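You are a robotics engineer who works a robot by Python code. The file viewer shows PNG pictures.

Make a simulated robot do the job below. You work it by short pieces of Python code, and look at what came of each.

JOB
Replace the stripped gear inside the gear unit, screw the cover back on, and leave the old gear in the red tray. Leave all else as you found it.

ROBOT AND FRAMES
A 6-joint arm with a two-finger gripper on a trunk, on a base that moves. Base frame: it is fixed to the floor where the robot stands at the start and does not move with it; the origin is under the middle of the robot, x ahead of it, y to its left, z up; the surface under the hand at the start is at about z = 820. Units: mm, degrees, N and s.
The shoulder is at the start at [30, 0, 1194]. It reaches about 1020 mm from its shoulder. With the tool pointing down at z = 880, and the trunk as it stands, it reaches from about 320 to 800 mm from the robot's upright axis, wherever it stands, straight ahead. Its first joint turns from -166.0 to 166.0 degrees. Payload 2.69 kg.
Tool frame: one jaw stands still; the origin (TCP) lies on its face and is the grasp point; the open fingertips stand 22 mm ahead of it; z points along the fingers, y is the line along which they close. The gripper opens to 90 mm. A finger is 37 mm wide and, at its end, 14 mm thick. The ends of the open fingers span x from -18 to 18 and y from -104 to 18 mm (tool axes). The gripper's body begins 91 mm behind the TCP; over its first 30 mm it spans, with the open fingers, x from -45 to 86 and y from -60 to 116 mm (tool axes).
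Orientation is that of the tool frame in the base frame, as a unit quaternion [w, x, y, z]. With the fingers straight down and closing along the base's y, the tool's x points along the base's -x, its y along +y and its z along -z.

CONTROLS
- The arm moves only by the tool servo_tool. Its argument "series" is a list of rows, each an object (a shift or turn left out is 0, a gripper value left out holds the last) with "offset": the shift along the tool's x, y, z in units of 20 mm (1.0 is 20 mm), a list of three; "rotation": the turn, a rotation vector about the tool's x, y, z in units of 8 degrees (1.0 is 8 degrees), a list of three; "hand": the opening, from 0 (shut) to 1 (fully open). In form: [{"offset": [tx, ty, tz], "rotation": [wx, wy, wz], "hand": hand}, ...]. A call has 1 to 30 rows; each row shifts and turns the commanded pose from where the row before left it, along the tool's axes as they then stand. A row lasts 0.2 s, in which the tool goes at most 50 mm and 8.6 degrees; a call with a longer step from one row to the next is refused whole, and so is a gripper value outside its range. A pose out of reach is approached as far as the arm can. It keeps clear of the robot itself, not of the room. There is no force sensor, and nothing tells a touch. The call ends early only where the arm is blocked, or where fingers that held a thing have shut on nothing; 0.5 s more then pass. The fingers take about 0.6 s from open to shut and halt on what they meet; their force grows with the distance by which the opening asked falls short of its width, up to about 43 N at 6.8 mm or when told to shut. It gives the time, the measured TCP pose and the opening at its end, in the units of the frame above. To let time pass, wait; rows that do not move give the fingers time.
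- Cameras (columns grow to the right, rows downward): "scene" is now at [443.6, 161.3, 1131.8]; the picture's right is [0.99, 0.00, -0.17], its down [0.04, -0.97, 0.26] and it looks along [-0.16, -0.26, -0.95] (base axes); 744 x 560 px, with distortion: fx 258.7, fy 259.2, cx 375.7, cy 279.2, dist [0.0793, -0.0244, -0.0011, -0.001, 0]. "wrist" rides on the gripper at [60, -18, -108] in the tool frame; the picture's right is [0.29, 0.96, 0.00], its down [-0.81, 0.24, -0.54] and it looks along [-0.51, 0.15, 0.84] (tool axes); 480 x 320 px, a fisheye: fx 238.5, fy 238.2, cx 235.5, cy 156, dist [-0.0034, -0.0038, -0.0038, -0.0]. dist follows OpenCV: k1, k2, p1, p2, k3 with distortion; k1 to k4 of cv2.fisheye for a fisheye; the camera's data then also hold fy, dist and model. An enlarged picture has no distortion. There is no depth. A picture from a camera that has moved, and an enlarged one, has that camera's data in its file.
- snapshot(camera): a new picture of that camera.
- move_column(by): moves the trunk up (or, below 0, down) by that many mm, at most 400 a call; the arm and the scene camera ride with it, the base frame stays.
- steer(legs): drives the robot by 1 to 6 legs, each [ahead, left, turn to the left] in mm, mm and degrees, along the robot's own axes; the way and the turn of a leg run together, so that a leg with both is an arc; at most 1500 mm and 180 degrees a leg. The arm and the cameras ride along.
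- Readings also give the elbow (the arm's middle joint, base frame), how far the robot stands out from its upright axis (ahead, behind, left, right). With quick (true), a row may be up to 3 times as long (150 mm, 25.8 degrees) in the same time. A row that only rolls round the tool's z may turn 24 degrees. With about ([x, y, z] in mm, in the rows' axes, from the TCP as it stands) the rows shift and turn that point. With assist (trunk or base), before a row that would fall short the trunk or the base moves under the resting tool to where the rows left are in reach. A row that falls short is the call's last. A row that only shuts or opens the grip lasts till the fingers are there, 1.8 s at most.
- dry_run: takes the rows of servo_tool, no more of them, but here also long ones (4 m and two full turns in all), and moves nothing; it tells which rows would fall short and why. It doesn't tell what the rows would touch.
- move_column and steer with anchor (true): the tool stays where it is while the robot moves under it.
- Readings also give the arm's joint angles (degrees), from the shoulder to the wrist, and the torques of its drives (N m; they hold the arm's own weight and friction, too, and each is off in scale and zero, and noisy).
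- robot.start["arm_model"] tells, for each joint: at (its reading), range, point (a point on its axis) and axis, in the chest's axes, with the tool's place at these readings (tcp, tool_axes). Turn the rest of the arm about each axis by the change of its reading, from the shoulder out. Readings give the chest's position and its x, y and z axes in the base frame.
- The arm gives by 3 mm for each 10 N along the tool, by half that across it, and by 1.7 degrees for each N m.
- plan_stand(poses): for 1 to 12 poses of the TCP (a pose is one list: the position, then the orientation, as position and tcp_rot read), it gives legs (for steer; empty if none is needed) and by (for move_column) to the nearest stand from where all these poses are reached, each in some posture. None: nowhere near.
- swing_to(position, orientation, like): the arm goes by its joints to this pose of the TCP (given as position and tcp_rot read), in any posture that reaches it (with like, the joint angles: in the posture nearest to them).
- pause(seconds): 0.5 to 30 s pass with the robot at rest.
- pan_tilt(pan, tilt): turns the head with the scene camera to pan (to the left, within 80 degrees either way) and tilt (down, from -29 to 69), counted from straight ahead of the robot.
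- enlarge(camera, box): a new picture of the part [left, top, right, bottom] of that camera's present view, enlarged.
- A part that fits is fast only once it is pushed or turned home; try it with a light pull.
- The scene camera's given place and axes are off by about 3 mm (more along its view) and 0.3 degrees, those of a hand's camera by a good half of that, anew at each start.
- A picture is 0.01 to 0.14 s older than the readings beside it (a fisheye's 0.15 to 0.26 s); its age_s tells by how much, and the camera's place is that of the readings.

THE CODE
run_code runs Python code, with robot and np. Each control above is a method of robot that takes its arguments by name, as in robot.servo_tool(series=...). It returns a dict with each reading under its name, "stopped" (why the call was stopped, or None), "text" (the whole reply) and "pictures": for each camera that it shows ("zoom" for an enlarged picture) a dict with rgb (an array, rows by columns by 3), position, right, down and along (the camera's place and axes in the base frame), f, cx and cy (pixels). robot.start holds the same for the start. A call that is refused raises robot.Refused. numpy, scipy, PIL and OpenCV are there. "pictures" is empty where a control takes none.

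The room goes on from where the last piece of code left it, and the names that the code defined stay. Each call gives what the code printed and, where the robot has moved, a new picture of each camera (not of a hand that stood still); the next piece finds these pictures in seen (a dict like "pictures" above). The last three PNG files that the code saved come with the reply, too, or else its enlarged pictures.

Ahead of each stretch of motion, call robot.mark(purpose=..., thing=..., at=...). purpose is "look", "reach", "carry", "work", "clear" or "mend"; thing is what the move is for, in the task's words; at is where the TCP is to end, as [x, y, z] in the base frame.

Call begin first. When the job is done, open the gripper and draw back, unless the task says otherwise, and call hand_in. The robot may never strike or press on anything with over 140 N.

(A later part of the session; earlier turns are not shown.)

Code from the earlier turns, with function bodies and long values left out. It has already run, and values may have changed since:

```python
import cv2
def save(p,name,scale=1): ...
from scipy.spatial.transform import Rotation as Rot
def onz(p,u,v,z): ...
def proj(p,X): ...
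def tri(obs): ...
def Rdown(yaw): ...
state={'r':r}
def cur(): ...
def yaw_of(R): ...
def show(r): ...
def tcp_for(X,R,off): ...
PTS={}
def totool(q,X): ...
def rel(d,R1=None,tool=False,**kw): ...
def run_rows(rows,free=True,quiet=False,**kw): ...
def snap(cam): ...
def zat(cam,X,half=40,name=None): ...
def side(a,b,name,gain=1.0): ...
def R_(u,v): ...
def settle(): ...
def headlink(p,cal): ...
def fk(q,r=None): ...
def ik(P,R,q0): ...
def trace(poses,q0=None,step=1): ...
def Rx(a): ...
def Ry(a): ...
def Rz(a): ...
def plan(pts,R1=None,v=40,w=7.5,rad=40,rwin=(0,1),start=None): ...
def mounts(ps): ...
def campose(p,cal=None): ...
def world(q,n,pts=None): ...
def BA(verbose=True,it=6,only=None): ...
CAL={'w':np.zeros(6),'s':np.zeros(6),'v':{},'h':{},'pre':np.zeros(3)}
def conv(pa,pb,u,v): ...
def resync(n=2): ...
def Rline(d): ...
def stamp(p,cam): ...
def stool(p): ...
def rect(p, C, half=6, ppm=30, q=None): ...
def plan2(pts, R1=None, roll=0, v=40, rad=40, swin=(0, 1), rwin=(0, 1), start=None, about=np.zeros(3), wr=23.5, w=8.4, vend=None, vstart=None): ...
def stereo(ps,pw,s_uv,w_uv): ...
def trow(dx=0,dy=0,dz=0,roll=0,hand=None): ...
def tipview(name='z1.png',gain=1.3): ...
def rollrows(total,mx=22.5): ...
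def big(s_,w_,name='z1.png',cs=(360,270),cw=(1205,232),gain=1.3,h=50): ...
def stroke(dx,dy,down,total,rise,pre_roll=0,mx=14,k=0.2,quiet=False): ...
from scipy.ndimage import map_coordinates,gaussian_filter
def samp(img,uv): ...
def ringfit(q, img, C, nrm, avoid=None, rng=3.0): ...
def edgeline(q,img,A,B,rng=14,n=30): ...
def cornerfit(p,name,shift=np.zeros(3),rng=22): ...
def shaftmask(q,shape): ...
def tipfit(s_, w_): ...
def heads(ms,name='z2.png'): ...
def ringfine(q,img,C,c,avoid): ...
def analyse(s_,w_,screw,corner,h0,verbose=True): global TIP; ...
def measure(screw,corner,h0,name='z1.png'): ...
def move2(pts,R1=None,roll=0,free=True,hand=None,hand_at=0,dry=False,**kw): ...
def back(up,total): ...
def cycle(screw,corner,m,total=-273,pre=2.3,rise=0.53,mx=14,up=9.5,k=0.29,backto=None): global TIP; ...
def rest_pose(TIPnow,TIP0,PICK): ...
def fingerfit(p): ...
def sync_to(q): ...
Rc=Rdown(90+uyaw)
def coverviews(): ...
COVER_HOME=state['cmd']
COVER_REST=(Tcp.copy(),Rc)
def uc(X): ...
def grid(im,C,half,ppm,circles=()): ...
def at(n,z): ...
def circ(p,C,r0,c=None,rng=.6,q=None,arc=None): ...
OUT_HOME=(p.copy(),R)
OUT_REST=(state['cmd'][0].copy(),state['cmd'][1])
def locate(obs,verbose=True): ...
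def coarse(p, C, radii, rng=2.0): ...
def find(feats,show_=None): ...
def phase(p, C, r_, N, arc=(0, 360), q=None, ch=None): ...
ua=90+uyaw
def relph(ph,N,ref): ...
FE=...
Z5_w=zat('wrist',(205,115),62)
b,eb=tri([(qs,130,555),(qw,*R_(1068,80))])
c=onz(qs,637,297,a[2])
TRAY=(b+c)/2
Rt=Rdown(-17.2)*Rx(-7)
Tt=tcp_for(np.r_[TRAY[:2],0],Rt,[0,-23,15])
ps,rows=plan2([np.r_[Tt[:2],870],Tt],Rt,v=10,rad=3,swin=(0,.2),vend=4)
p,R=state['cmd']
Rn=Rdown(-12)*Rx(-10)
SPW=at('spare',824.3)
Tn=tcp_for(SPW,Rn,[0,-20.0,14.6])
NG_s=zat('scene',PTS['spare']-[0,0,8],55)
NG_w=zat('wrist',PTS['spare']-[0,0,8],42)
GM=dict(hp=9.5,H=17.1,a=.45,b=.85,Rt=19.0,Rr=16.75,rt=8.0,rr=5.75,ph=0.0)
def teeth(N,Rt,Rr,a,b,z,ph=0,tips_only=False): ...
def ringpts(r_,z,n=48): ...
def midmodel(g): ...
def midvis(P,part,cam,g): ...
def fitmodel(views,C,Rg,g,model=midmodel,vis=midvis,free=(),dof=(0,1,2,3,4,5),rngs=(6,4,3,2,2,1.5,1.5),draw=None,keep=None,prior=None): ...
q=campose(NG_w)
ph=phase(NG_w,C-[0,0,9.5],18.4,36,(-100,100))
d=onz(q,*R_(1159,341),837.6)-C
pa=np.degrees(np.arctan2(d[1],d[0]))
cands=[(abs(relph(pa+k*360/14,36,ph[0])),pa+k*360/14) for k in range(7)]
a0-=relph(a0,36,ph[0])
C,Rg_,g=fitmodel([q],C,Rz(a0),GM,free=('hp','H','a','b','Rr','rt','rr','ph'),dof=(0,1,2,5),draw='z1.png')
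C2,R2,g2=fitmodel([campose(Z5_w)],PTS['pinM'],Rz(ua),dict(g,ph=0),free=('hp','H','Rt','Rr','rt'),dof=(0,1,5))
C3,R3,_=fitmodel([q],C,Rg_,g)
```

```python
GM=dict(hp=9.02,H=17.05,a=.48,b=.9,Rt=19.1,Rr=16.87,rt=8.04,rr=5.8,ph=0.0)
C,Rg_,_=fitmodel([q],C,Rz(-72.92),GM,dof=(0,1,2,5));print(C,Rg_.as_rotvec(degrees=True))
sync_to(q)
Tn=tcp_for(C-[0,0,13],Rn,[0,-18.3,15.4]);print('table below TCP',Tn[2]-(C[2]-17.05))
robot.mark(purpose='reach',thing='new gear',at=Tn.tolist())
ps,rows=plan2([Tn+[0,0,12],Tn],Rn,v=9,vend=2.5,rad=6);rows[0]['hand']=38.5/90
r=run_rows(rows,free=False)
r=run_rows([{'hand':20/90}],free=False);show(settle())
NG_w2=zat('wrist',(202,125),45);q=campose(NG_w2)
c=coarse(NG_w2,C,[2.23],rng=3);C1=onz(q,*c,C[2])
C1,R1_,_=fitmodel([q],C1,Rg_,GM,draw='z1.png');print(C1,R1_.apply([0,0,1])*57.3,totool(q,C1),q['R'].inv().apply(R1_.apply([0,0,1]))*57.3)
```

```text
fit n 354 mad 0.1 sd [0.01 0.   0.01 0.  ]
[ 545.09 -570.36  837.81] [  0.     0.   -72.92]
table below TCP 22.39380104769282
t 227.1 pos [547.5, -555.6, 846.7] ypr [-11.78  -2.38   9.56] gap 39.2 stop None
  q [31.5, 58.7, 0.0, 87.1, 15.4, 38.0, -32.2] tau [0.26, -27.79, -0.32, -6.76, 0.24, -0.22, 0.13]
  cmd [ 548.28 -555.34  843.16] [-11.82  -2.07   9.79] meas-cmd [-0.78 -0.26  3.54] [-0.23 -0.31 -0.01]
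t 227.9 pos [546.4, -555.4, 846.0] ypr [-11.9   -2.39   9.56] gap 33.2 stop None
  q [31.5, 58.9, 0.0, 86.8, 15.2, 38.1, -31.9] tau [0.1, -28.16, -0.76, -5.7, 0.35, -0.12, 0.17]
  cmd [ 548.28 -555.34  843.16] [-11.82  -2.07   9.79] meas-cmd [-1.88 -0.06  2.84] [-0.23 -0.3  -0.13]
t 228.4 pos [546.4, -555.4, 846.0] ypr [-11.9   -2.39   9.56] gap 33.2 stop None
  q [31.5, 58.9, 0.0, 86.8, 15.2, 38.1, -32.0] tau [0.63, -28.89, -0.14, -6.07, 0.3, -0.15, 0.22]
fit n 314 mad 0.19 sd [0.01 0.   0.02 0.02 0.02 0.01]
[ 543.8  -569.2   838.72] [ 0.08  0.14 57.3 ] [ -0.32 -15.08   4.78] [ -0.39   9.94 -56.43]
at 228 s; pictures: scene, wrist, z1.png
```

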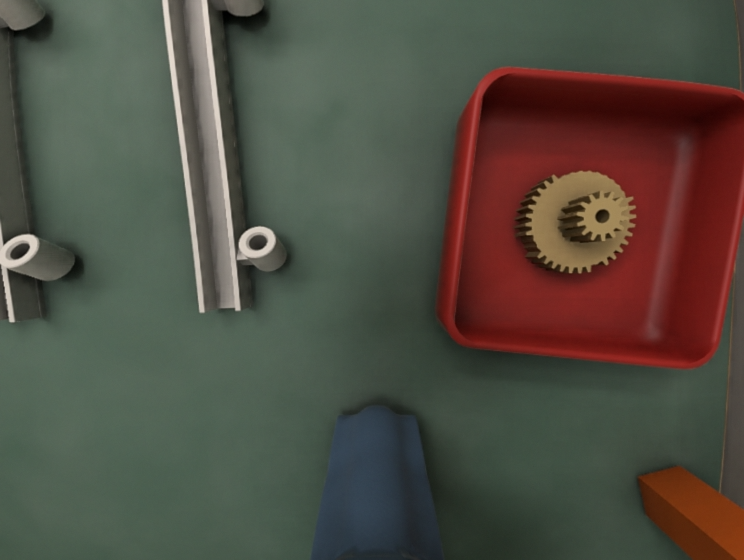

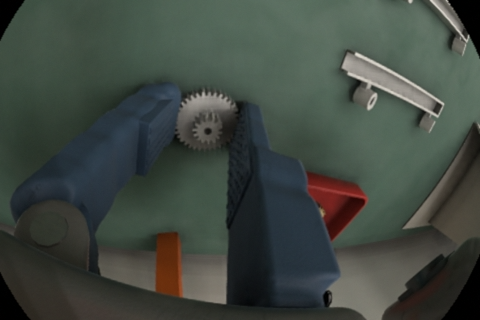

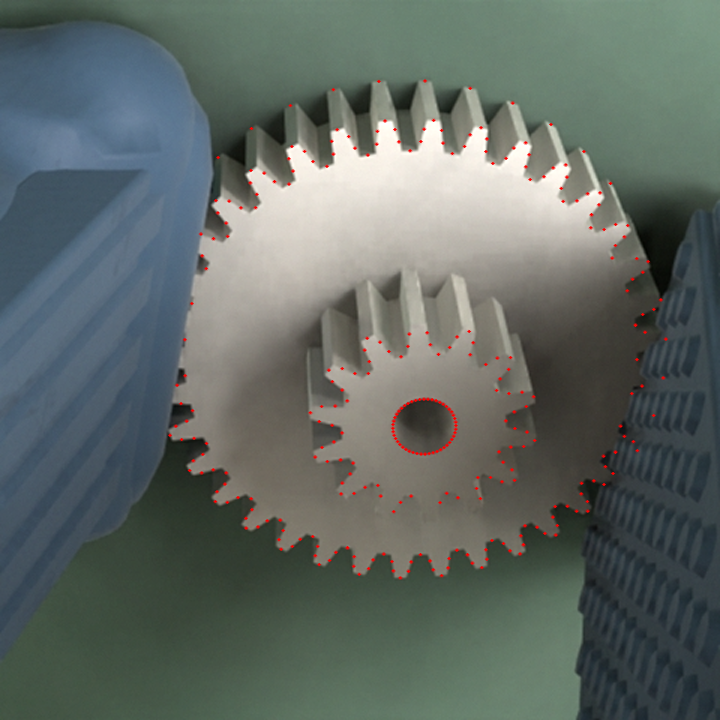

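```python
def inhand(Cg,Rg,draw='z1.png',box=((202,125),45),**kw):
    p=zat('wrist',*box);q=campose(p);C=q['P']+q['R'].apply(Cg)
    c=coarse(p,C,[2.23],rng=3);C=onz(q,*c,C[2])
    def keep(vi,X,uv):
        t=q['R'].inv().apply(X-q['P']);return (t[:,1]<-1.5)&(t[:,1]>-32)
    C,Rw,_=fitmodel([q],C,q['R']*Rg,GM,draw=draw,keep=keep,**kw);Cg,Rg=totool(q,C),q['R'].inv()*Rw
    print('top',Cg,'axis',Rg.apply([0,0,1])*57.3,'bottom',Cg+Rg.apply([0,0,-17.05]));return Cg,Rg
NG=(totool(q,C1),q['R'].inv()*R1_)
robot.mark(purpose='carry',thing='new gear',at=[371,65,875])
r=run_rows([trow(dz=-x) for x in(2.5,3.5,5,5)]);show(settle())
NG=inhand(*NG)
```

```text
t 229.6 pos [546.7, -557.3, 861.1] ypr [-11.78  -2.38   9.56] gap 33.2 stop None
  q [31.6, 57.3, 0.0, 87.2, 14.8, 39.2, -31.7] tau [1.5, -30.84, -0.15, -7.44, 0.04, -0.01, 0.2]
  cmd [ 547.7  -558.06  858.91] [-11.82  -2.07   9.79] meas-cmd [-1.    0.76  2.19] [-0.23 -0.31 -0.01]
t 230.1 pos [546.6, -557.4, 861.0] ypr [-11.9   -2.39   9.56] gap 33.2 stop None
  q [31.6, 57.3, 0.0, 87.2, 14.9, 39.2, -31.7] tau [1.14, -31.26, -0.38, -6.64, 0.05, 0.02, 0.25]
fit n 270 mad 0.2 sd [0.01 0.   0.03 0.03 0.03 0.01]
top [ -0.32 -15.07   4.78] axis [ -0.43   9.99 -56.42] bottom [ -0.19 -18.04  21.57]
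at 230 s; pictures: scene, wrist, z1.png
```

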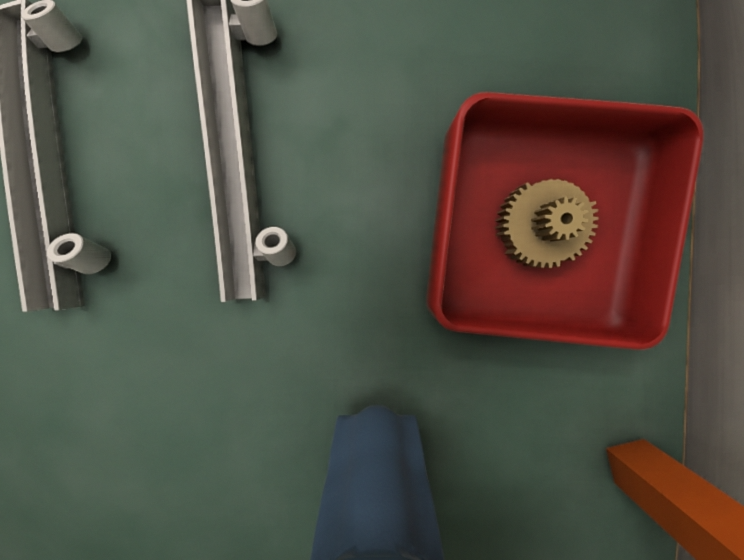

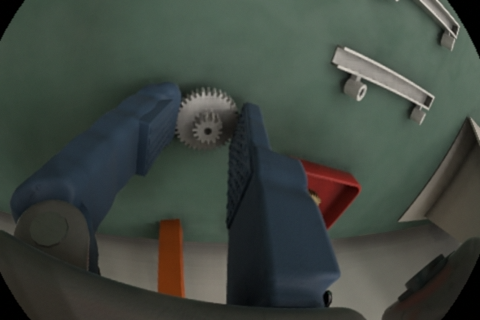

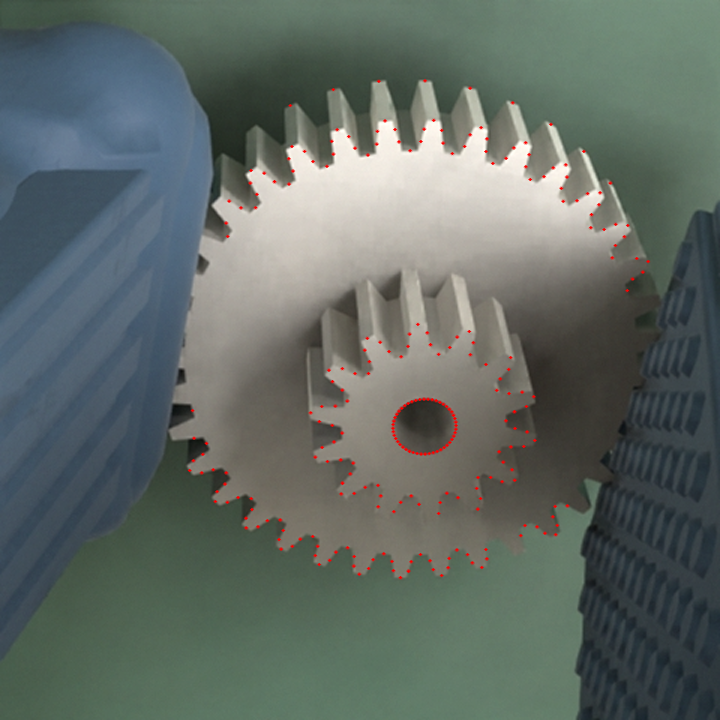

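```python
def tool_for(Rg,ph,N,near):
    best=None
    for k in range(N):
        R=Rz(ph+360*k/N)*Rg.inv();e=(R*near.inv()).magnitude()
        if best is None or e<best[0]: best=(e,R)
    return best[1]
resync();p,R=state['cmd']
Ri=tool_for(NG[1],ua+5,36,Rc*Rx(-10));BOT=NG[0]+NG[1].apply([0,0,-17.05]);print(yaw_of(Ri))
Ti=tcp_for(PTS['pinM']+[0,0,7],Ri,BOT)
way=[p+[-5,5,130],[470,-250,990],Ti+[0,0,85],Ti]
kw=dict(v=45,rad=[80,150,55],swin=(0.12,.88),vend=6,vstart=12)
robot.mark(purpose='carry',thing='new gear',at=(Ti-[0,0,24]).tolist())
r=move2(way,Ri,**kw);show(settle())
q=locate(find(FE+[('wrist','blueC')],'z2.png'));NG=inhand(*NG);BOT=NG[0]+NG[1].apply([0,0,-17.05])
def gear_err(q,NG):
    b=q['P']+q['R'].apply(NG[0]+NG[1].apply([0,0,-17.05]));Rw=q['R']*NG[1];x=Rw.apply([1,0,0])
    print('bottom - pin top',b-PTS['pinM'],'tilt',Rw.apply([0,0,1])[:2]*57.3,'wheel phase',relph(np.degrees(np.arctan2(x[1],x[0])),36,ua+5));return b-PTS['pinM']
gear_err(q,NG)
```

```text
[76.15  9.66  2.81]
t 235.7 pos [374.9, 64.8, 903.2] ypr [76.13  9.77  2.99] gap 33.2 stop None
  q [-39.2, 44.0, 0.0, 109.7, 15.5, 32.8, -51.1] tau [1.41, -26.03, 0.06, -5.37, -0.03, 0.05, 0.14]
  cmd [374.66  64.94 903.8 ] [76.15  9.66  2.81] meas-cmd [ 0.24 -0.14 -0.6 ] [ 0.18  0.12 -0.01]
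t 236.2 pos [374.8, 64.9, 903.3] ypr [76.14  9.61  2.97] gap 33.2 stop None
  q [-39.2, 44.0, 0.0, 109.7, 15.5, 32.8, -51.0] tau [0.94, -25.2, -0.28, -5.46, 0.01, 0.01, 0.15]
miss wrist blueC 2.22 0.4
locate [ 0.26 -0.33 -0.46 -0.05  0.03  0.02] res [('postR', 's', 0.4), ('postL', 's', 0.2), ('blueC', 's', 0.5), ('pinO', 's', 0.1), ('shO', 's', 0.6), ('postR', 'w', 0.4), ('postL', 'w', 0.4), ('pinO', 'w', 0.3), ('shO', 'w', 0.7)]
fit n 276 mad 0.11 sd [0.   0.01 0.01 0.01 0.02 0.01]
top [ -0.3  -15.07   4.78] axis [ -0.39  10.01 -56.42] bottom [ -0.18 -18.04  21.57]
bottom - pin top [ 0.41 -0.33  6.05] tilt [-0.04 -0.14] wheel phase 0.0007530230195129661
at 236 s; pictures: scene, wrist, z2.png, z1.png
```

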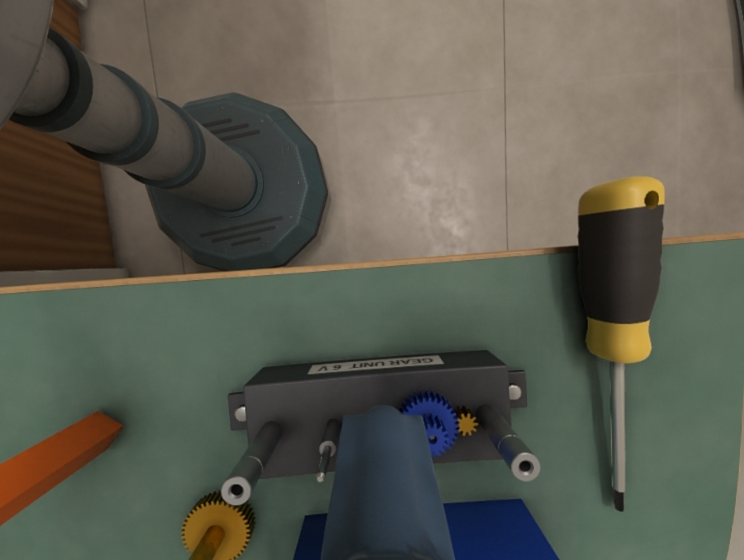

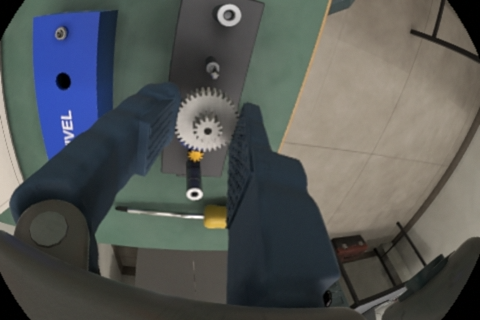

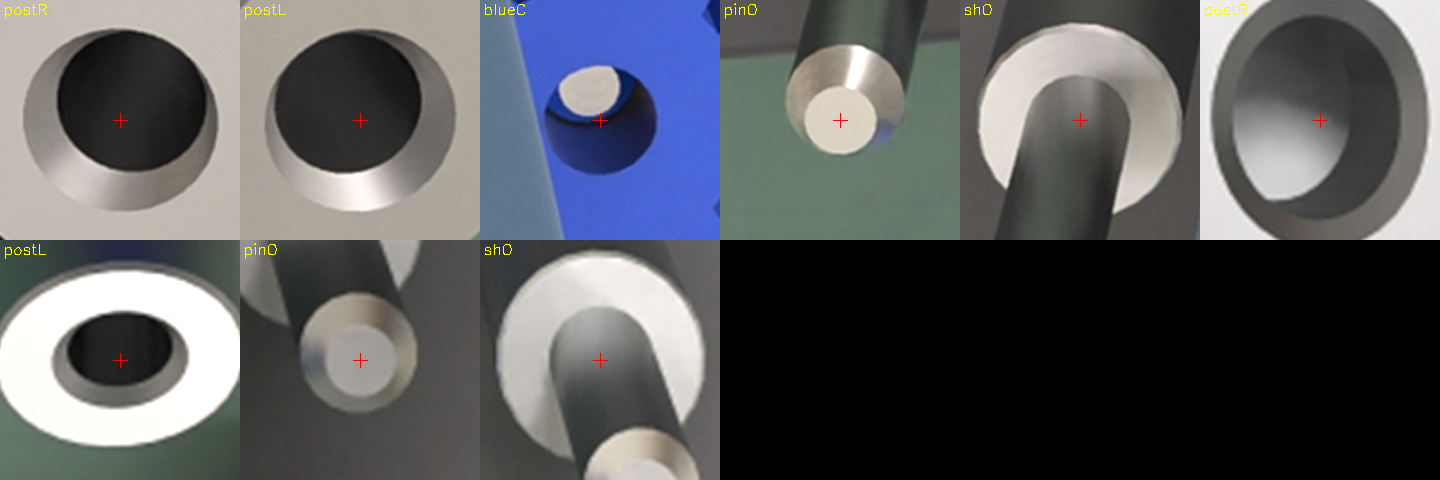

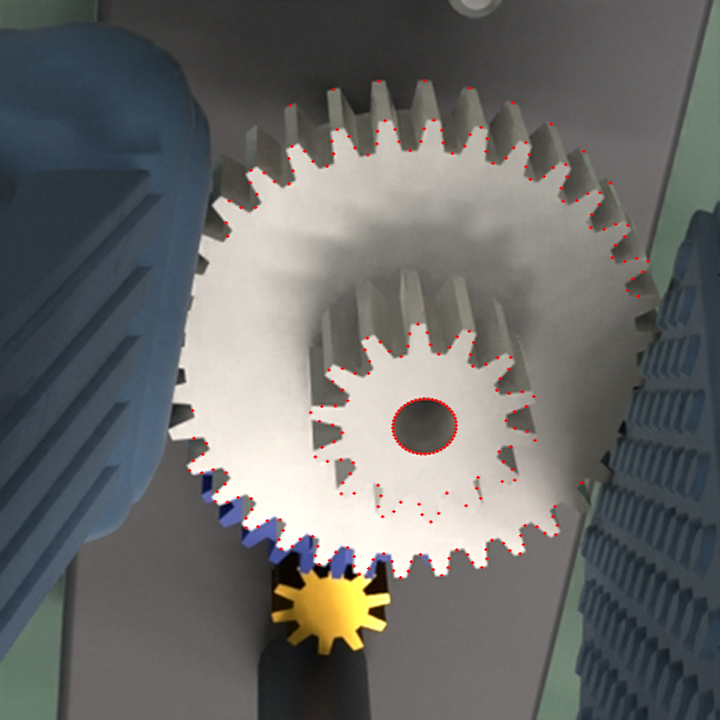

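```python
e=gear_err(q,NG);sync_to(q)
r=rel(-e+[0,0,0.9],v=2.5);settle()
q=locate(find(FE),verbose=False);e=gear_err(q,NG)
```

```text
bottom - pin top [ 0.41 -0.33  6.05] tilt [-0.04 -0.14] wheel phase 0.0007530230195129661
t 237.2 pos [374.6, 65.3, 897.5] ypr [76.14  9.61  2.97] gap 33.2 stop None
  q [-39.2, 44.6, 0.0, 109.7, 15.7, 32.2, -51.3] tau [0.44, -25.45, -0.65, -4.78, 0.19, 0.04, 0.27]
  cmd [374.65  64.9  897.69] [76.16  9.64  2.92] meas-cmd [-0.05  0.4  -0.19] [ 0.05 -0.03 -0.02]
bottom - pin top [-0.42 -0.27  0.52] tilt [-0.04 -0.14] wheel phase 0.0047494022032879
at 238 s; pictures: scene, wrist, 529_zoom.png, 531_zoom.png, 533_zoom.png
```

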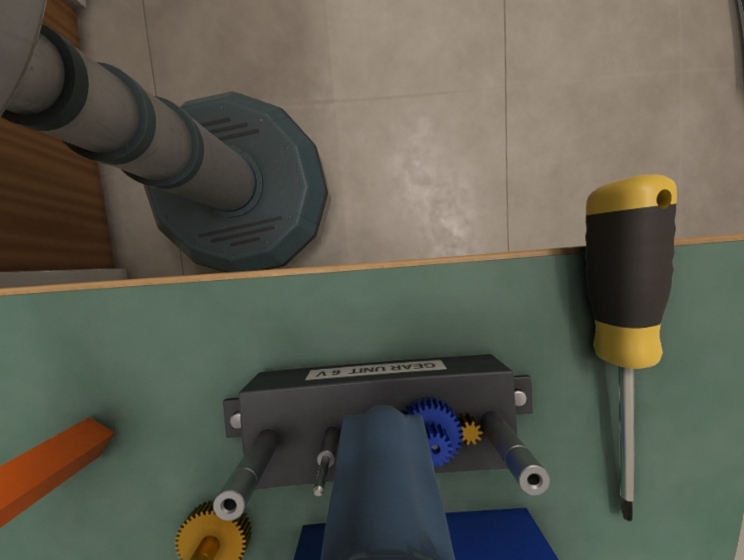

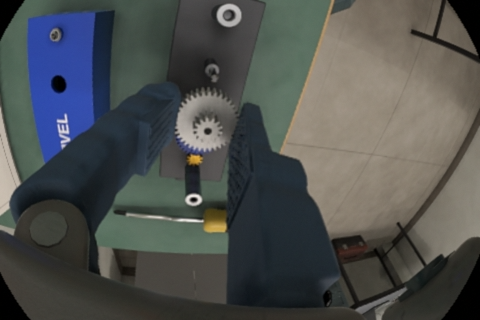

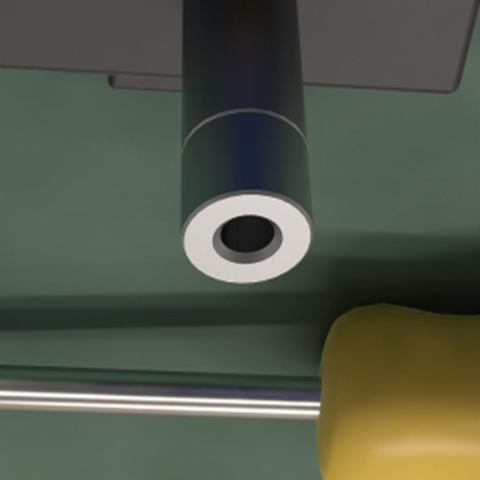

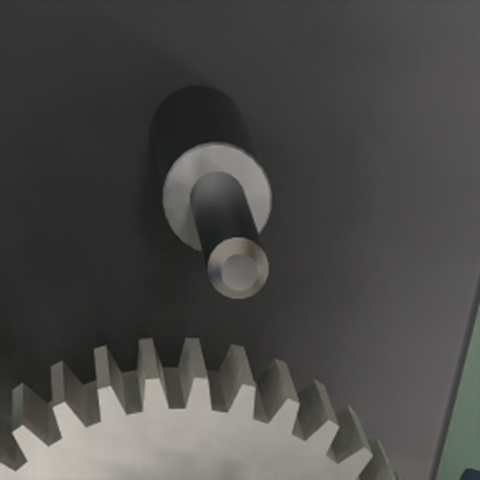

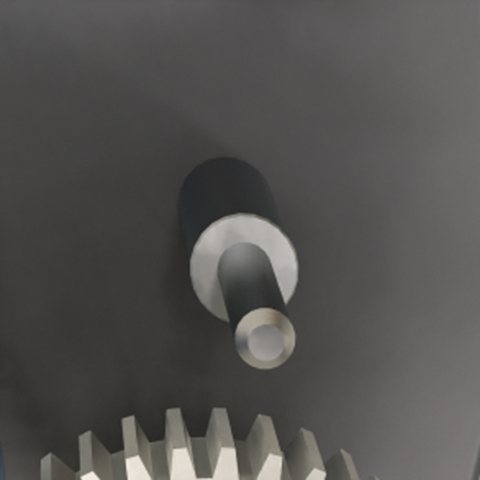

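```python
p,R=state['cmd']
ps,rows=plan2([p+[.25,.25,-.3],p+[.25,.25,-3.6]],v=1.4,rad=.2)
r=run_rows(rows,free=False);settle()
q=locate(find(FE),verbose=False);NG=inhand(*NG);e=gear_err(q,NG)
```

```text
t 238.6 pos [377.2, 65.4, 893.5] ypr [76.14  9.7   2.9 ] gap 33.2 stop None
  q [-39.2, 45.2, 0.0, 109.4, 15.9, 31.9, -51.4] tau [1.78, -26.91, -1.07, -5.52, 0.09, -0.1, 0.15]
  cmd [374.9   65.15 894.09] [76.16  9.64  2.92] meas-cmd [ 2.3   0.25 -0.59] [-0.02  0.06 -0.02]
miss scene postR 2.99 0.54
miss scene postL 3.28 0.46
miss scene blueC 2.1 0.36
miss scene pinO 1.2 0.59
miss scene shO 3.93 0.42
miss wrist pinO 1.47 0.57
fit n 274 mad 0.1 sd [0.   0.01 0.01 0.01 0.01 0.01]
top [ -0.29 -15.06   4.76] axis [ -0.4   10.   -56.42] bottom [ -0.17 -18.04  21.55]
bottom - pin top [ 0.25 -0.17 -3.77] tilt [-0.03 -0.18] wheel phase -0.009372391284088621
at 239 s; pictures: scene, wrist, z1.png
```

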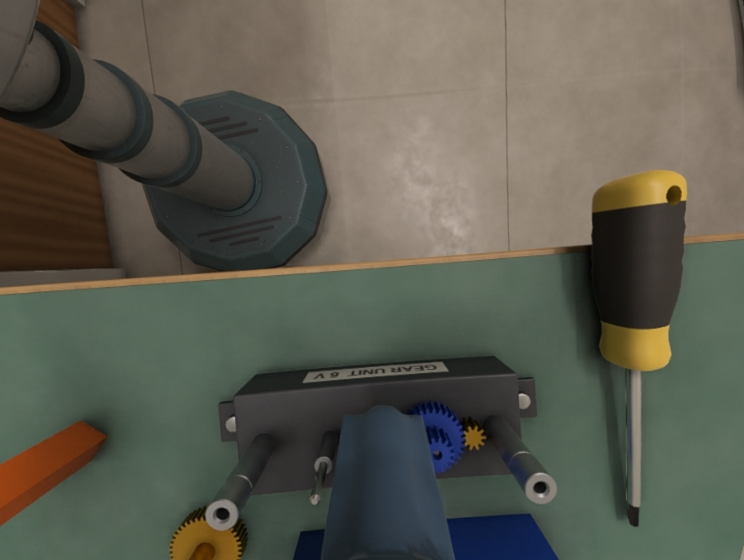

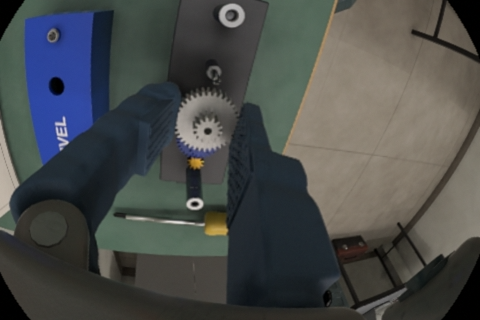

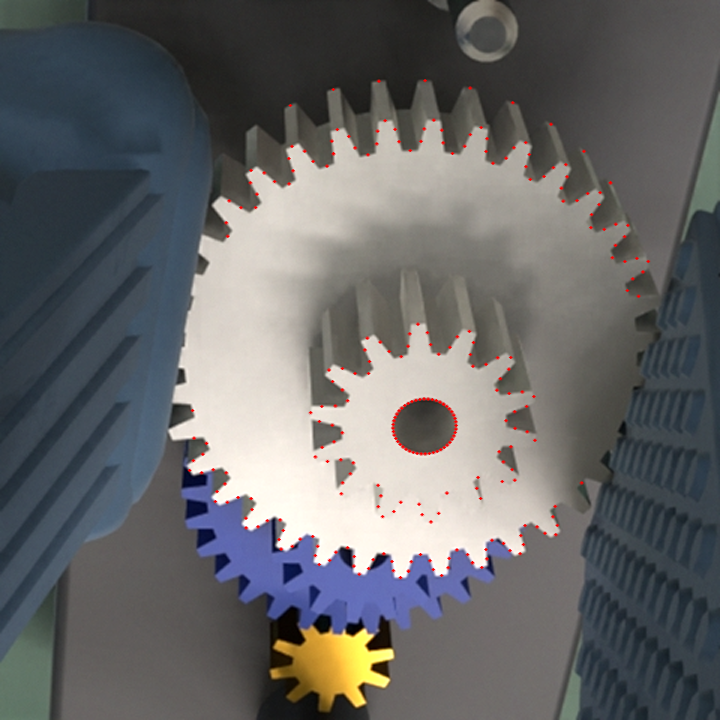

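```python
def reloc(feats,verbose=False,show_=None):
    t=state['r']['time_s'];CAL['v'][t]=np.r_[(state['cmd'][0]-cur()[0])*.5,0,0,0]
    it=find(feats);q=locate(it,False)
    if len(it)<len(feats) or verbose or show_: q=locate(find(feats,show_),verbose)
    return q
robot.mark(purpose='work',thing='new gear: press home on its pin',at=(state['cmd'][0]-[0,0,14]).tolist())
r=rel([-.1,.1,-14.8],v=3,free=False);settle()
q=reloc(FE,True);NG=inhand(*NG);e=gear_err(q,NG)
```

```text
t 240.9 pos [374.6, 65.4, 879.4] ypr [76.14  9.61  2.97] gap 33.2 stop None
  q [-39.4, 46.8, 0.0, 109.1, 16.4, 30.5, -51.9] tau [0.15, -23.35, -0.88, -4.57, -0.12, -0.13, 0.31]
  cmd [374.8   65.25 879.29] [76.16  9.64  2.92] meas-cmd [-0.2   0.15  0.11] [ 0.05 -0.03 -0.02]
locate [-0.37 -0.33  0.22 -0.08  0.06 -0.12] res [('postR', 's', 0.4), ('postL', 's', 0.2), ('blueC', 's', 0.7), ('pinO', 's', 0.3), ('shO', 's', 0.2), ('postR', 'w', 0.1), ('postL', 'w', 0.8), ('pinO', 'w', 0.3), ('shO', 'w', 0.5)]
fit n 272 mad 0.11 sd [0.   0.01 0.01 0.01 0.02 0.01]
top [ -0.29 -15.06   4.76] axis [ -0.37   9.98 -56.42] bottom [ -0.18 -18.04  21.54]
bottom - pin top [ -0.27   0.25 -17.12] tilt [-0.15 -0.14] wheel phase 0.004644890368794563
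at 241 s; pictures: scene, wrist, z1.png
```

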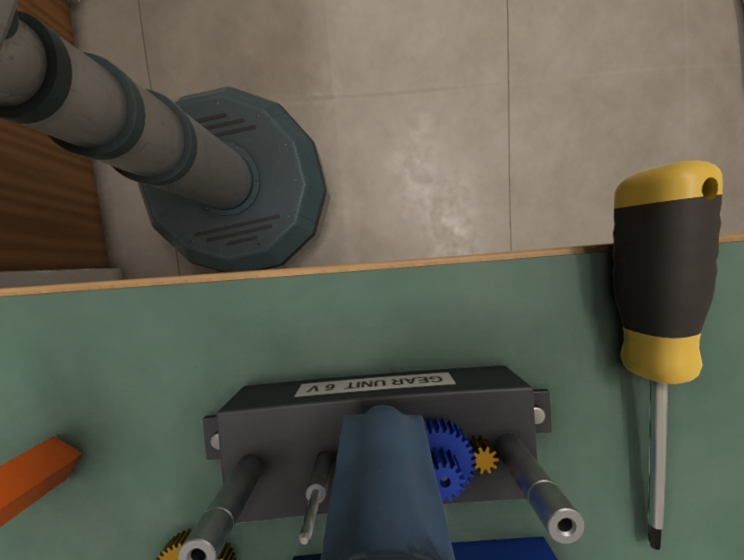

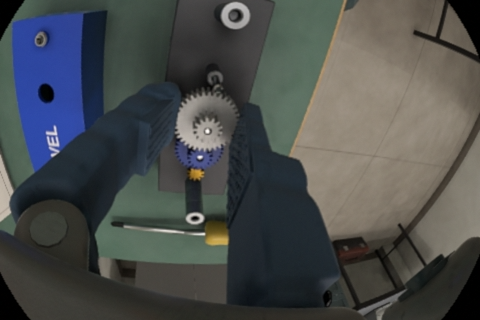

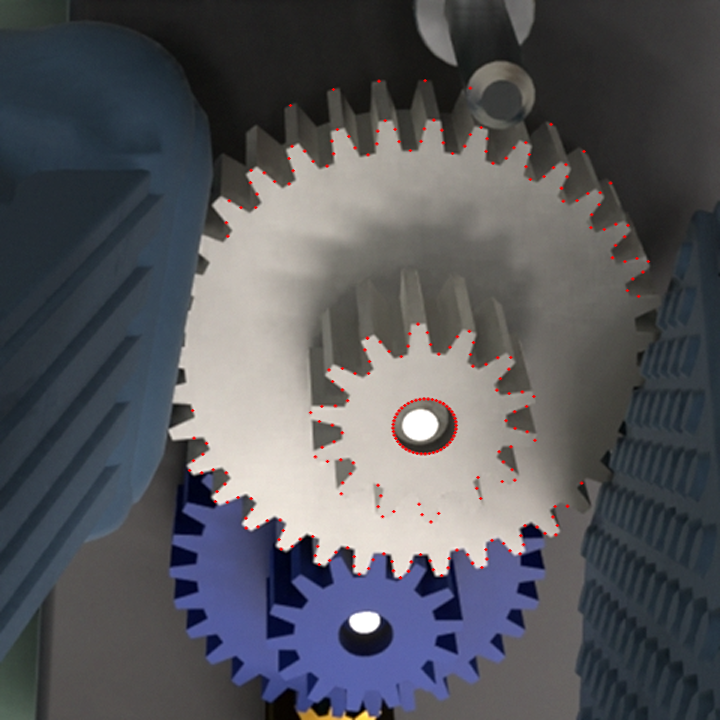

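```python
import inspect
print(cur())
```

```text
(array([374.7,  65.5, 879.4]), Rotation.from_matrix(array([[-0.23, -0.96, -0.16],
                            [-0.97,  0.23,  0.05],
                            [-0.01,  0.17, -0.99]])))
at 241 s; pictures: none, as the robot has not moved
```

```python
print(FE, OUT_REST[0], OUT_HOME[0], COVER_REST[0], COVER_HOME if not isinstance(COVER_HOME,tuple) else COVER_HOME[0], state['cmd'][0], yaw_of(state['cmd'][1]))
```

```text
[('scene', 'postR'), ('scene', 'postL'), ('scene', 'blueC'), ('scene', 'pinO'), ('scene', 'shO'), ('wrist', 'postR'), ('wrist', 'postL'), ('wrist', 'pinO'), ('wrist', 'shO')] [432.62 -54.61 853.  ] [378.61  36.74 896.4 ] [464.26  66.4  863.09] [362.66  65.06 887.09] [374.8   65.25 879.29] [76.16  9.64  2.92]
at 241 s; pictures: none, as the robot has not moved
```

```python
w_=snap('wrist');s_=snap('scene');side(w_,s_,'z1.png',1.2)
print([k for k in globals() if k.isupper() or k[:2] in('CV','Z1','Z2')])
```

```text
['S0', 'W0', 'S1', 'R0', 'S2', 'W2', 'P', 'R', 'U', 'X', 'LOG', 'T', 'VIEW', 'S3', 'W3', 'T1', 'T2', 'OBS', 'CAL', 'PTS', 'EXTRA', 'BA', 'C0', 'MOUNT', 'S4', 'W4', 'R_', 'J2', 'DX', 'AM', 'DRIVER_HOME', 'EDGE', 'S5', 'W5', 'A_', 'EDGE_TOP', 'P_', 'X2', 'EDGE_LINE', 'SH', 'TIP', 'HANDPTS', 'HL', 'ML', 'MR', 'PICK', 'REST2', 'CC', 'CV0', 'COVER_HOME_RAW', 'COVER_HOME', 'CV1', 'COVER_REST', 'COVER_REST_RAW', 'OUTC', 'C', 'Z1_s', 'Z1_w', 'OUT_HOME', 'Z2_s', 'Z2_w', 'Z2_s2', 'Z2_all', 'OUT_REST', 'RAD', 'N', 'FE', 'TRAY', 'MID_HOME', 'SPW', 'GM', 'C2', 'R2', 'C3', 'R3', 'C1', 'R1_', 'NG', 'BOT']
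at 241 s; pictures: z1.png
```

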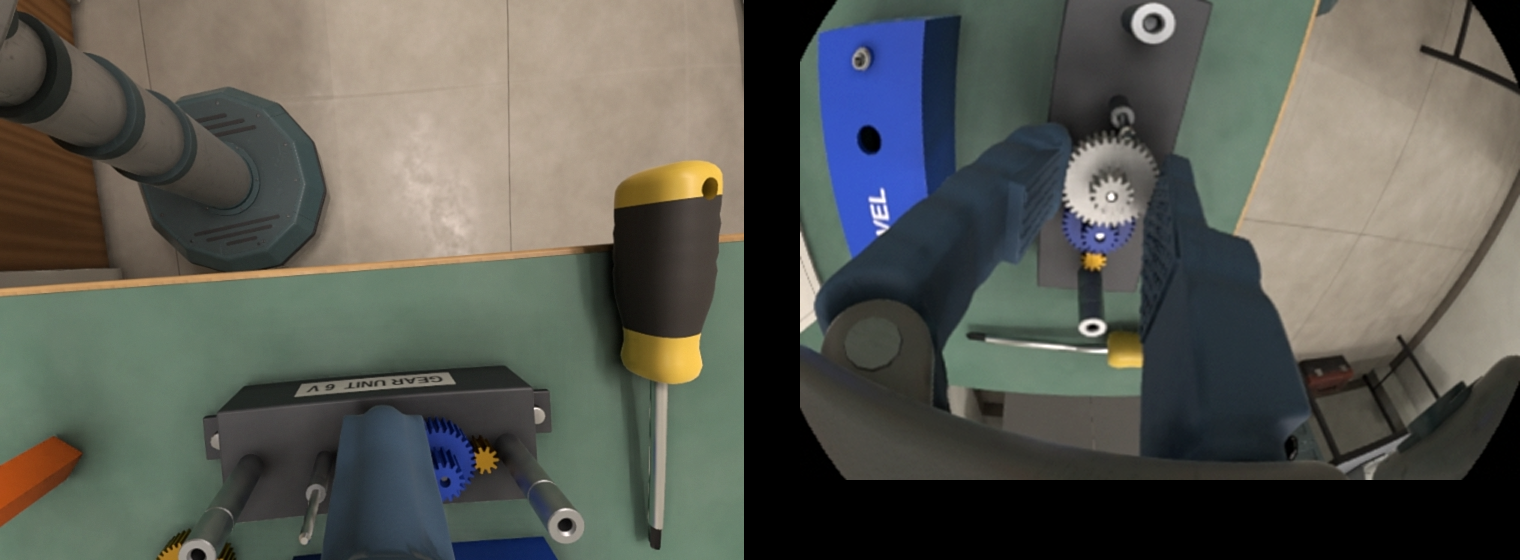

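```python
p,R=state['cmd']
robot.mark(purpose='clear',thing='new gear',at=(p+[0,0,45]).tolist())
run_rows([trow(hand=41),trow(dy=2,dz=-.5)],quiet=True)
p,R=state['cmd']
robot.mark(purpose='reach',thing='output gear',at=OUT_REST[0].tolist())
move2([p+[0,0,55],OUT_REST[0]+[0,0,72],OUT_REST[0]+[0,0,32]],OUT_REST[1],hand=24,hand_at=.45,swin=(.2,.85),vstart=12,vend=15,rad=25)
settle()
w_=snap('wrist');s_=snap('scene');side(w_,s_,'z1.png',1.2)
```

```text
t 244.8 pos [433.9, -53.4, 884.5] ypr [80.67  0.1  -0.24] gap 23.9 stop None
  q [-27.8, 43.0, 0.0, 117.3, -0.4, 19.7, -52.8] tau [2.0, -23.19, 0.11, -4.44, -0.2, -0.32, 0.25]
  cmd [432.62 -54.61 885.  ] [80.56  0.   -0.  ] meas-cmd [ 1.28  1.21 -0.5 ] [-0.24  0.1   0.11]
at 245 s; pictures: scene, wrist, z1.png
```

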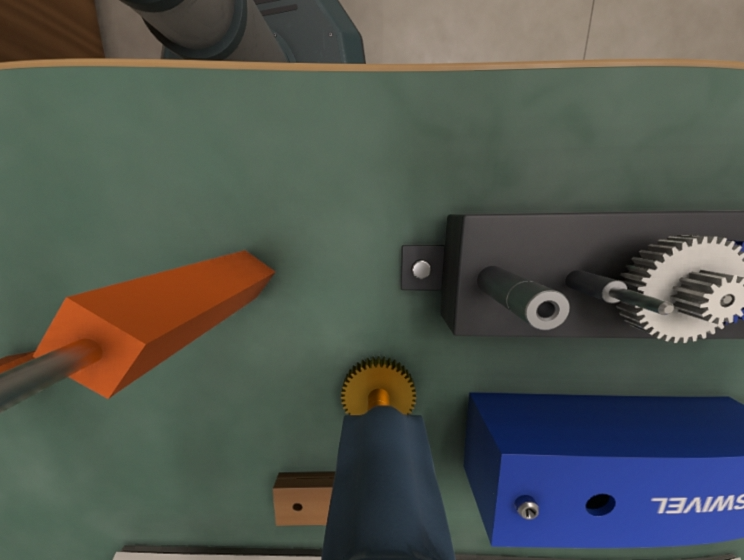

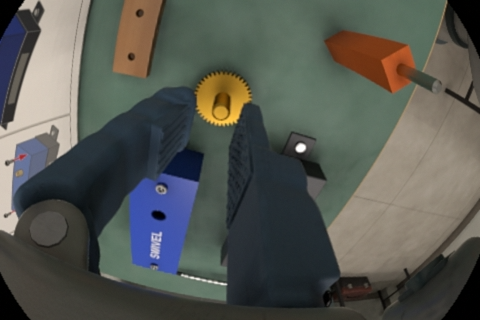

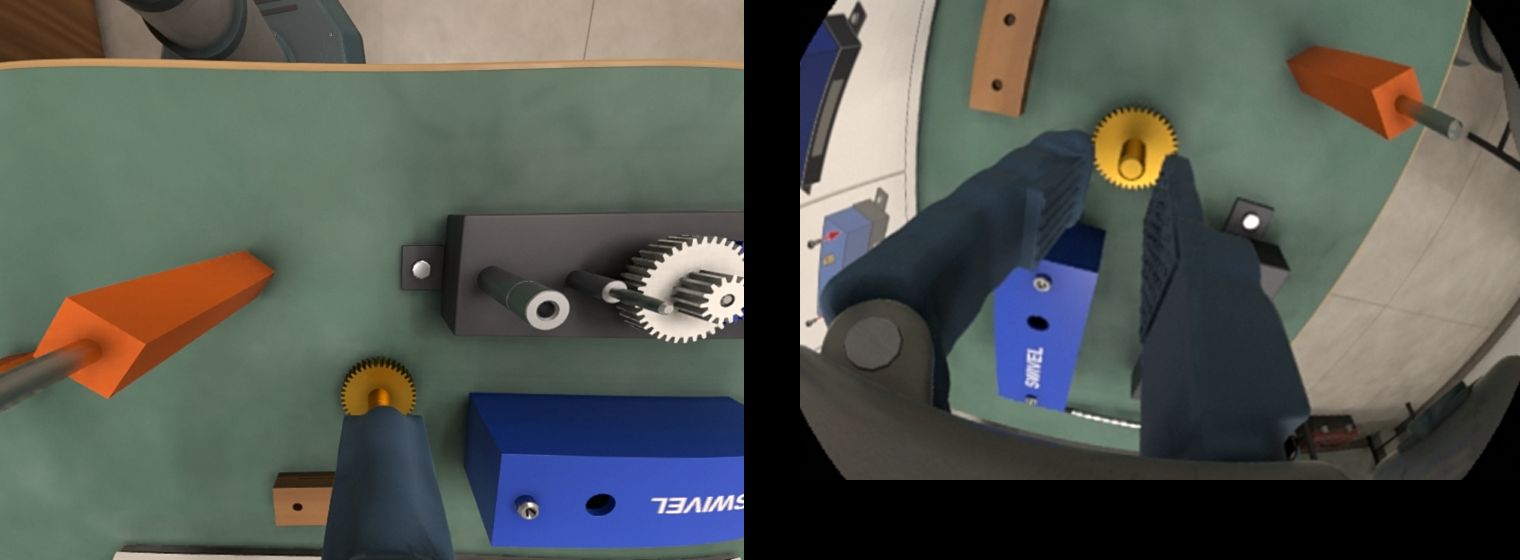

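```python
q=reloc([('scene','postR'),('scene','pinO'),('scene','shO')],True)
print(q['P'],yaw_of(q['R']),state['cmd'][0])
a=zat('scene',PTS['pinM']-[2,12,5],70);b=zat('wrist',(222,100),40);side(b,a,'z1.png',1.1)
```

```text
locate [-1.07 -0.65 -0.66  0.01 -0.    0.03] res [('postR', 's', 0.1), ('pinO', 's', 0.1), ('shO', 's', 0.2)]
[432.93 -53.95 883.54] [80.62  0.1  -0.23] [432.62 -54.61 885.  ]
at 245 s; pictures: z1.png
```

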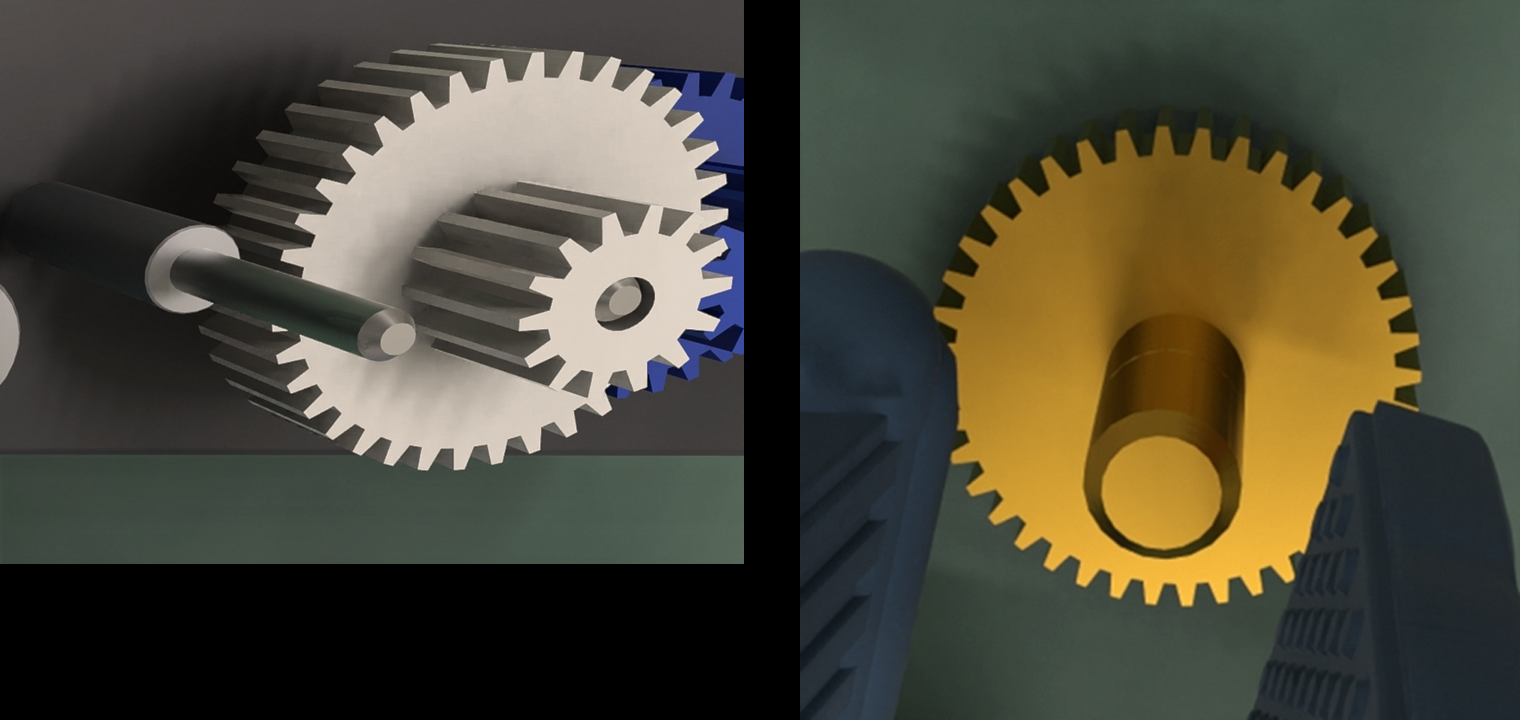

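```python
print(GM)
qa=campose(a);C=PTS['pinM']+[0,0,-.05]
c=coarse(a,C,[2.23],rng=1);C=onz(qa,*c,C[2])
print(C-PTS['pinM'],phase(a,C,7.3,14))
Rw0=state['Rg0']=Ri*NG[1];x=Rw0.apply([1,0,0]);y0=np.degrees(np.arctan2(x[1],x[0]));print(y0)
Cm,Rm_,_=fitmodel([qa],C,Rz(y0),GM,draw='z2.png')
x=Rm_.apply([1,0,0]);yM=np.degrees(np.arctan2(x[1],x[0]))
print(Cm-PTS['pinM'],Rm_.apply([0,0,1])*57.3,yM)
d=PTS['pinO']-PTS['pinM'];bO=np.degrees(np.arctan2(d[1],d[0]));print('bearing',bO,'pinion rel',relph(yM,14,bO))
qb=campose(b);T_=onz(qb,*R_(1162,492),854.1);uv,rr,fr=circ(b,T_,4.5);T_=onz(qb,*uv,854.1);print(T_,rr,fr,totool(qb,T_))
a2=zat('scene',(378,392),45);save(a2,'z1.png',1.5)
```

```text
{'hp': 9.02, 'H': 17.05, 'a': 0.48, 'b': 0.9, 'Rt': 19.1, 'Rr': 16.87, 'rt': 8.04, 'rr': 5.8, 'ph': 0.0}
[ 0.1   0.3  -0.05] (np.float64(-9.7), np.float64(0.55))
15.537316535972712
fit n 321 mad 0.19 sd [0.01 0.01 0.01 0.01 0.01 0.01]
[ 0.29  0.13 -0.  ] [-0.    0.03 57.3 ] 16.258528131214895
bearing -99.52751396823868 pinion rel -12.785386471975006
[442.17 -57.49 854.1 ] 4.48 1.0 [ 1.87 -9.72 29.44]
at 245 s; pictures: z2.png, z1.png
```

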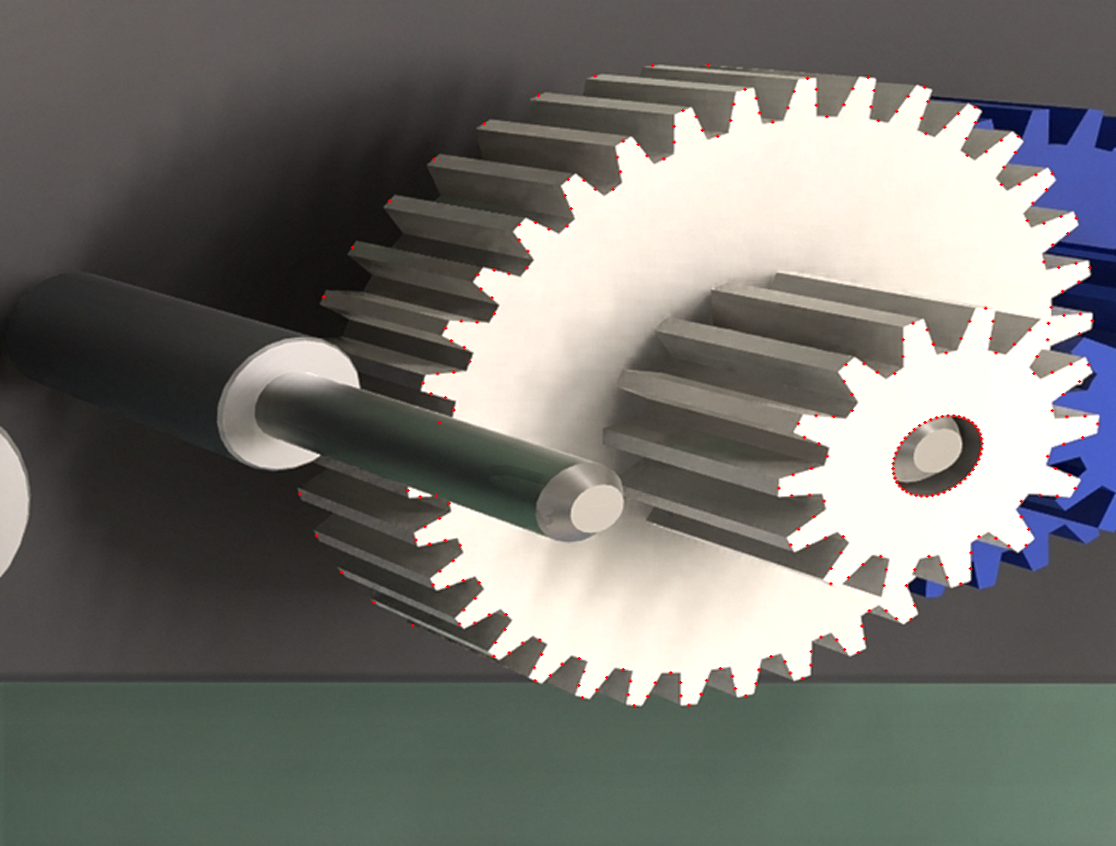

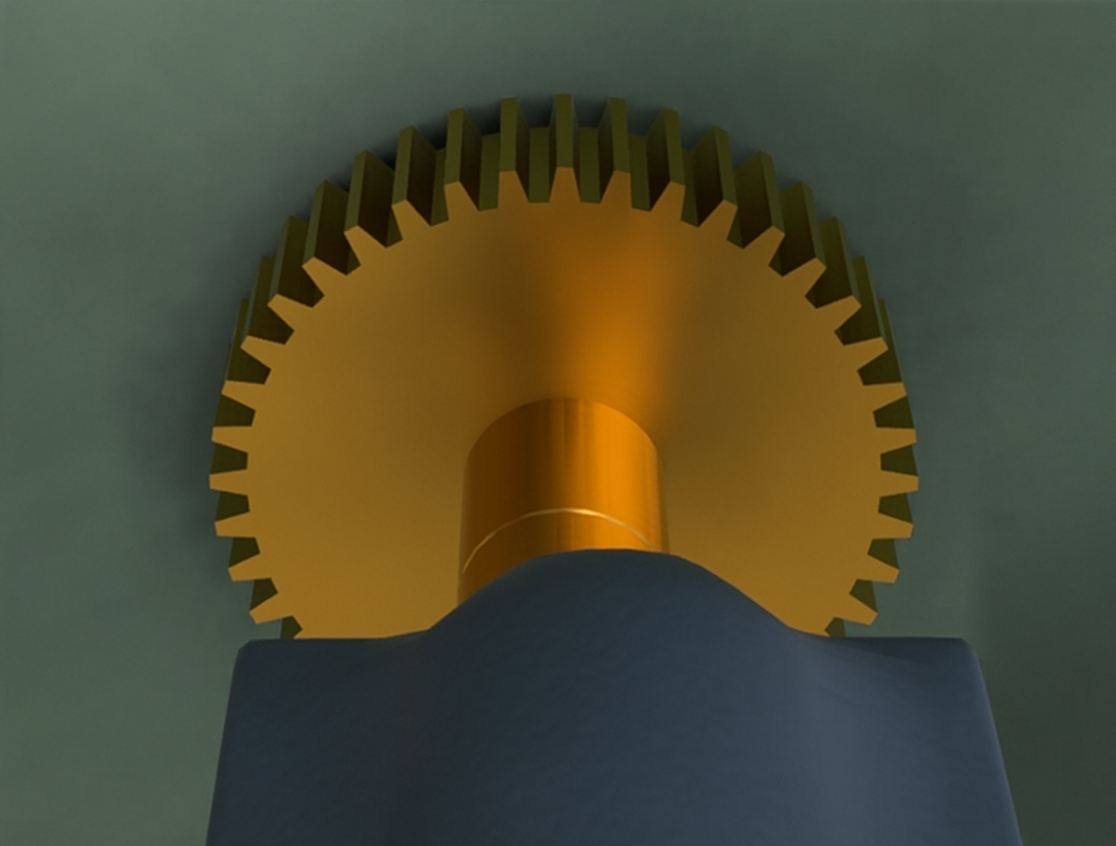

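```python
GO={'hw':25.2,'H':33.2,'a':0.48,'b':0.9,'Rt':21.1,'Rr':18.87,'rt':4.48}
def outmodel(g):
    parts=[teeth(40,g['Rt'],g['Rr'],g['a'],g['b'],-g['hw']),ringpts(g['rt'],0),teeth(40,g['Rt'],g['Rr'],g['a'],g['b'],-g['H'],tips_only=True)]
    return np.vstack([x[0] for x in parts]),np.vstack([x[1] for x in parts]),np.concatenate([[i]*len(x[0]) for i,x in enumerate(parts)])
def outvis(P,part,cam,g):
    def hit(z): return np.linalg.norm((P+(cam-P)*((z-P[:,2])/(cam[2]-P[:,2]))[:,None])[:,:2],axis=1)
    return np.where(part==0,(hit(-1)>6.5)&(hit(-6)>6.5)&(hit(-12)>6.5),np.where(part==2,hit(-g['hw'])>g['Rt']+.8,True))
qa2=campose(a2)
def brass(q):
    im=cv2.GaussianBlur(q['rgb'],(5,5),0).astype(int);fing=(im[...,2]>im[...,1]+2)&(im[...,2]>im[...,0])
    return ~cv2.dilate(fing.astype(np.uint8),np.ones((13,13),np.uint8)).astype(bool)
def keeper(views):
    M=[brass(q) for q in views]
    return lambda vi,X,uv: M[vi][np.clip(uv[:,1].astype(int),0,M[vi].shape[0]-1),np.clip(uv[:,0].astype(int),0,M[vi].shape[1]-1)]
Wc,e=tri([(qa2,563/1.5,482/1.5),(qb,*R_(1177,366))]);print(Wc,e)
ph=phase(a2,Wc,20.3,40,arc=(90,252));print(ph)
Co,Ro,GO=fitmodel([qa2,qb],Wc+[0,0,25.2],Rz(ph[0]),GO,model=outmodel,vis=outvis,keep=keeper([qa2,qb]),free=('hw','H','Rt','Rr'),dof=(0,1,2,5),draw='z1.png',rngs=(8,6,4,3,2,2,1.5,1.5))
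print(Co,Ro.as_rotvec(degrees=True),GO,totool(qb,Co))
```

```text
[442.44 -57.81 827.4 ] [0.5887721218002837, 0.588772121800284]
(np.float64(-1.61), np.float64(0.5))
fit n 422 mad 0.2 sd [0.   0.   0.02 0.01 0.02 0.03 0.   0.  ]
[442.18 -57.25 853.49] [ 0.   0.  -0.5] {'hw': np.float64(25.209892589866218), 'H': np.float64(33.14619223752918), 'a': 0.48, 'b': 0.9, 'Rt': np.float64(21.098032849077395), 'Rr': np.float64(18.87678866036853), 'rt': 4.48} [ 1.62 -9.69 30.05]
at 245 s; pictures: z1.png
```

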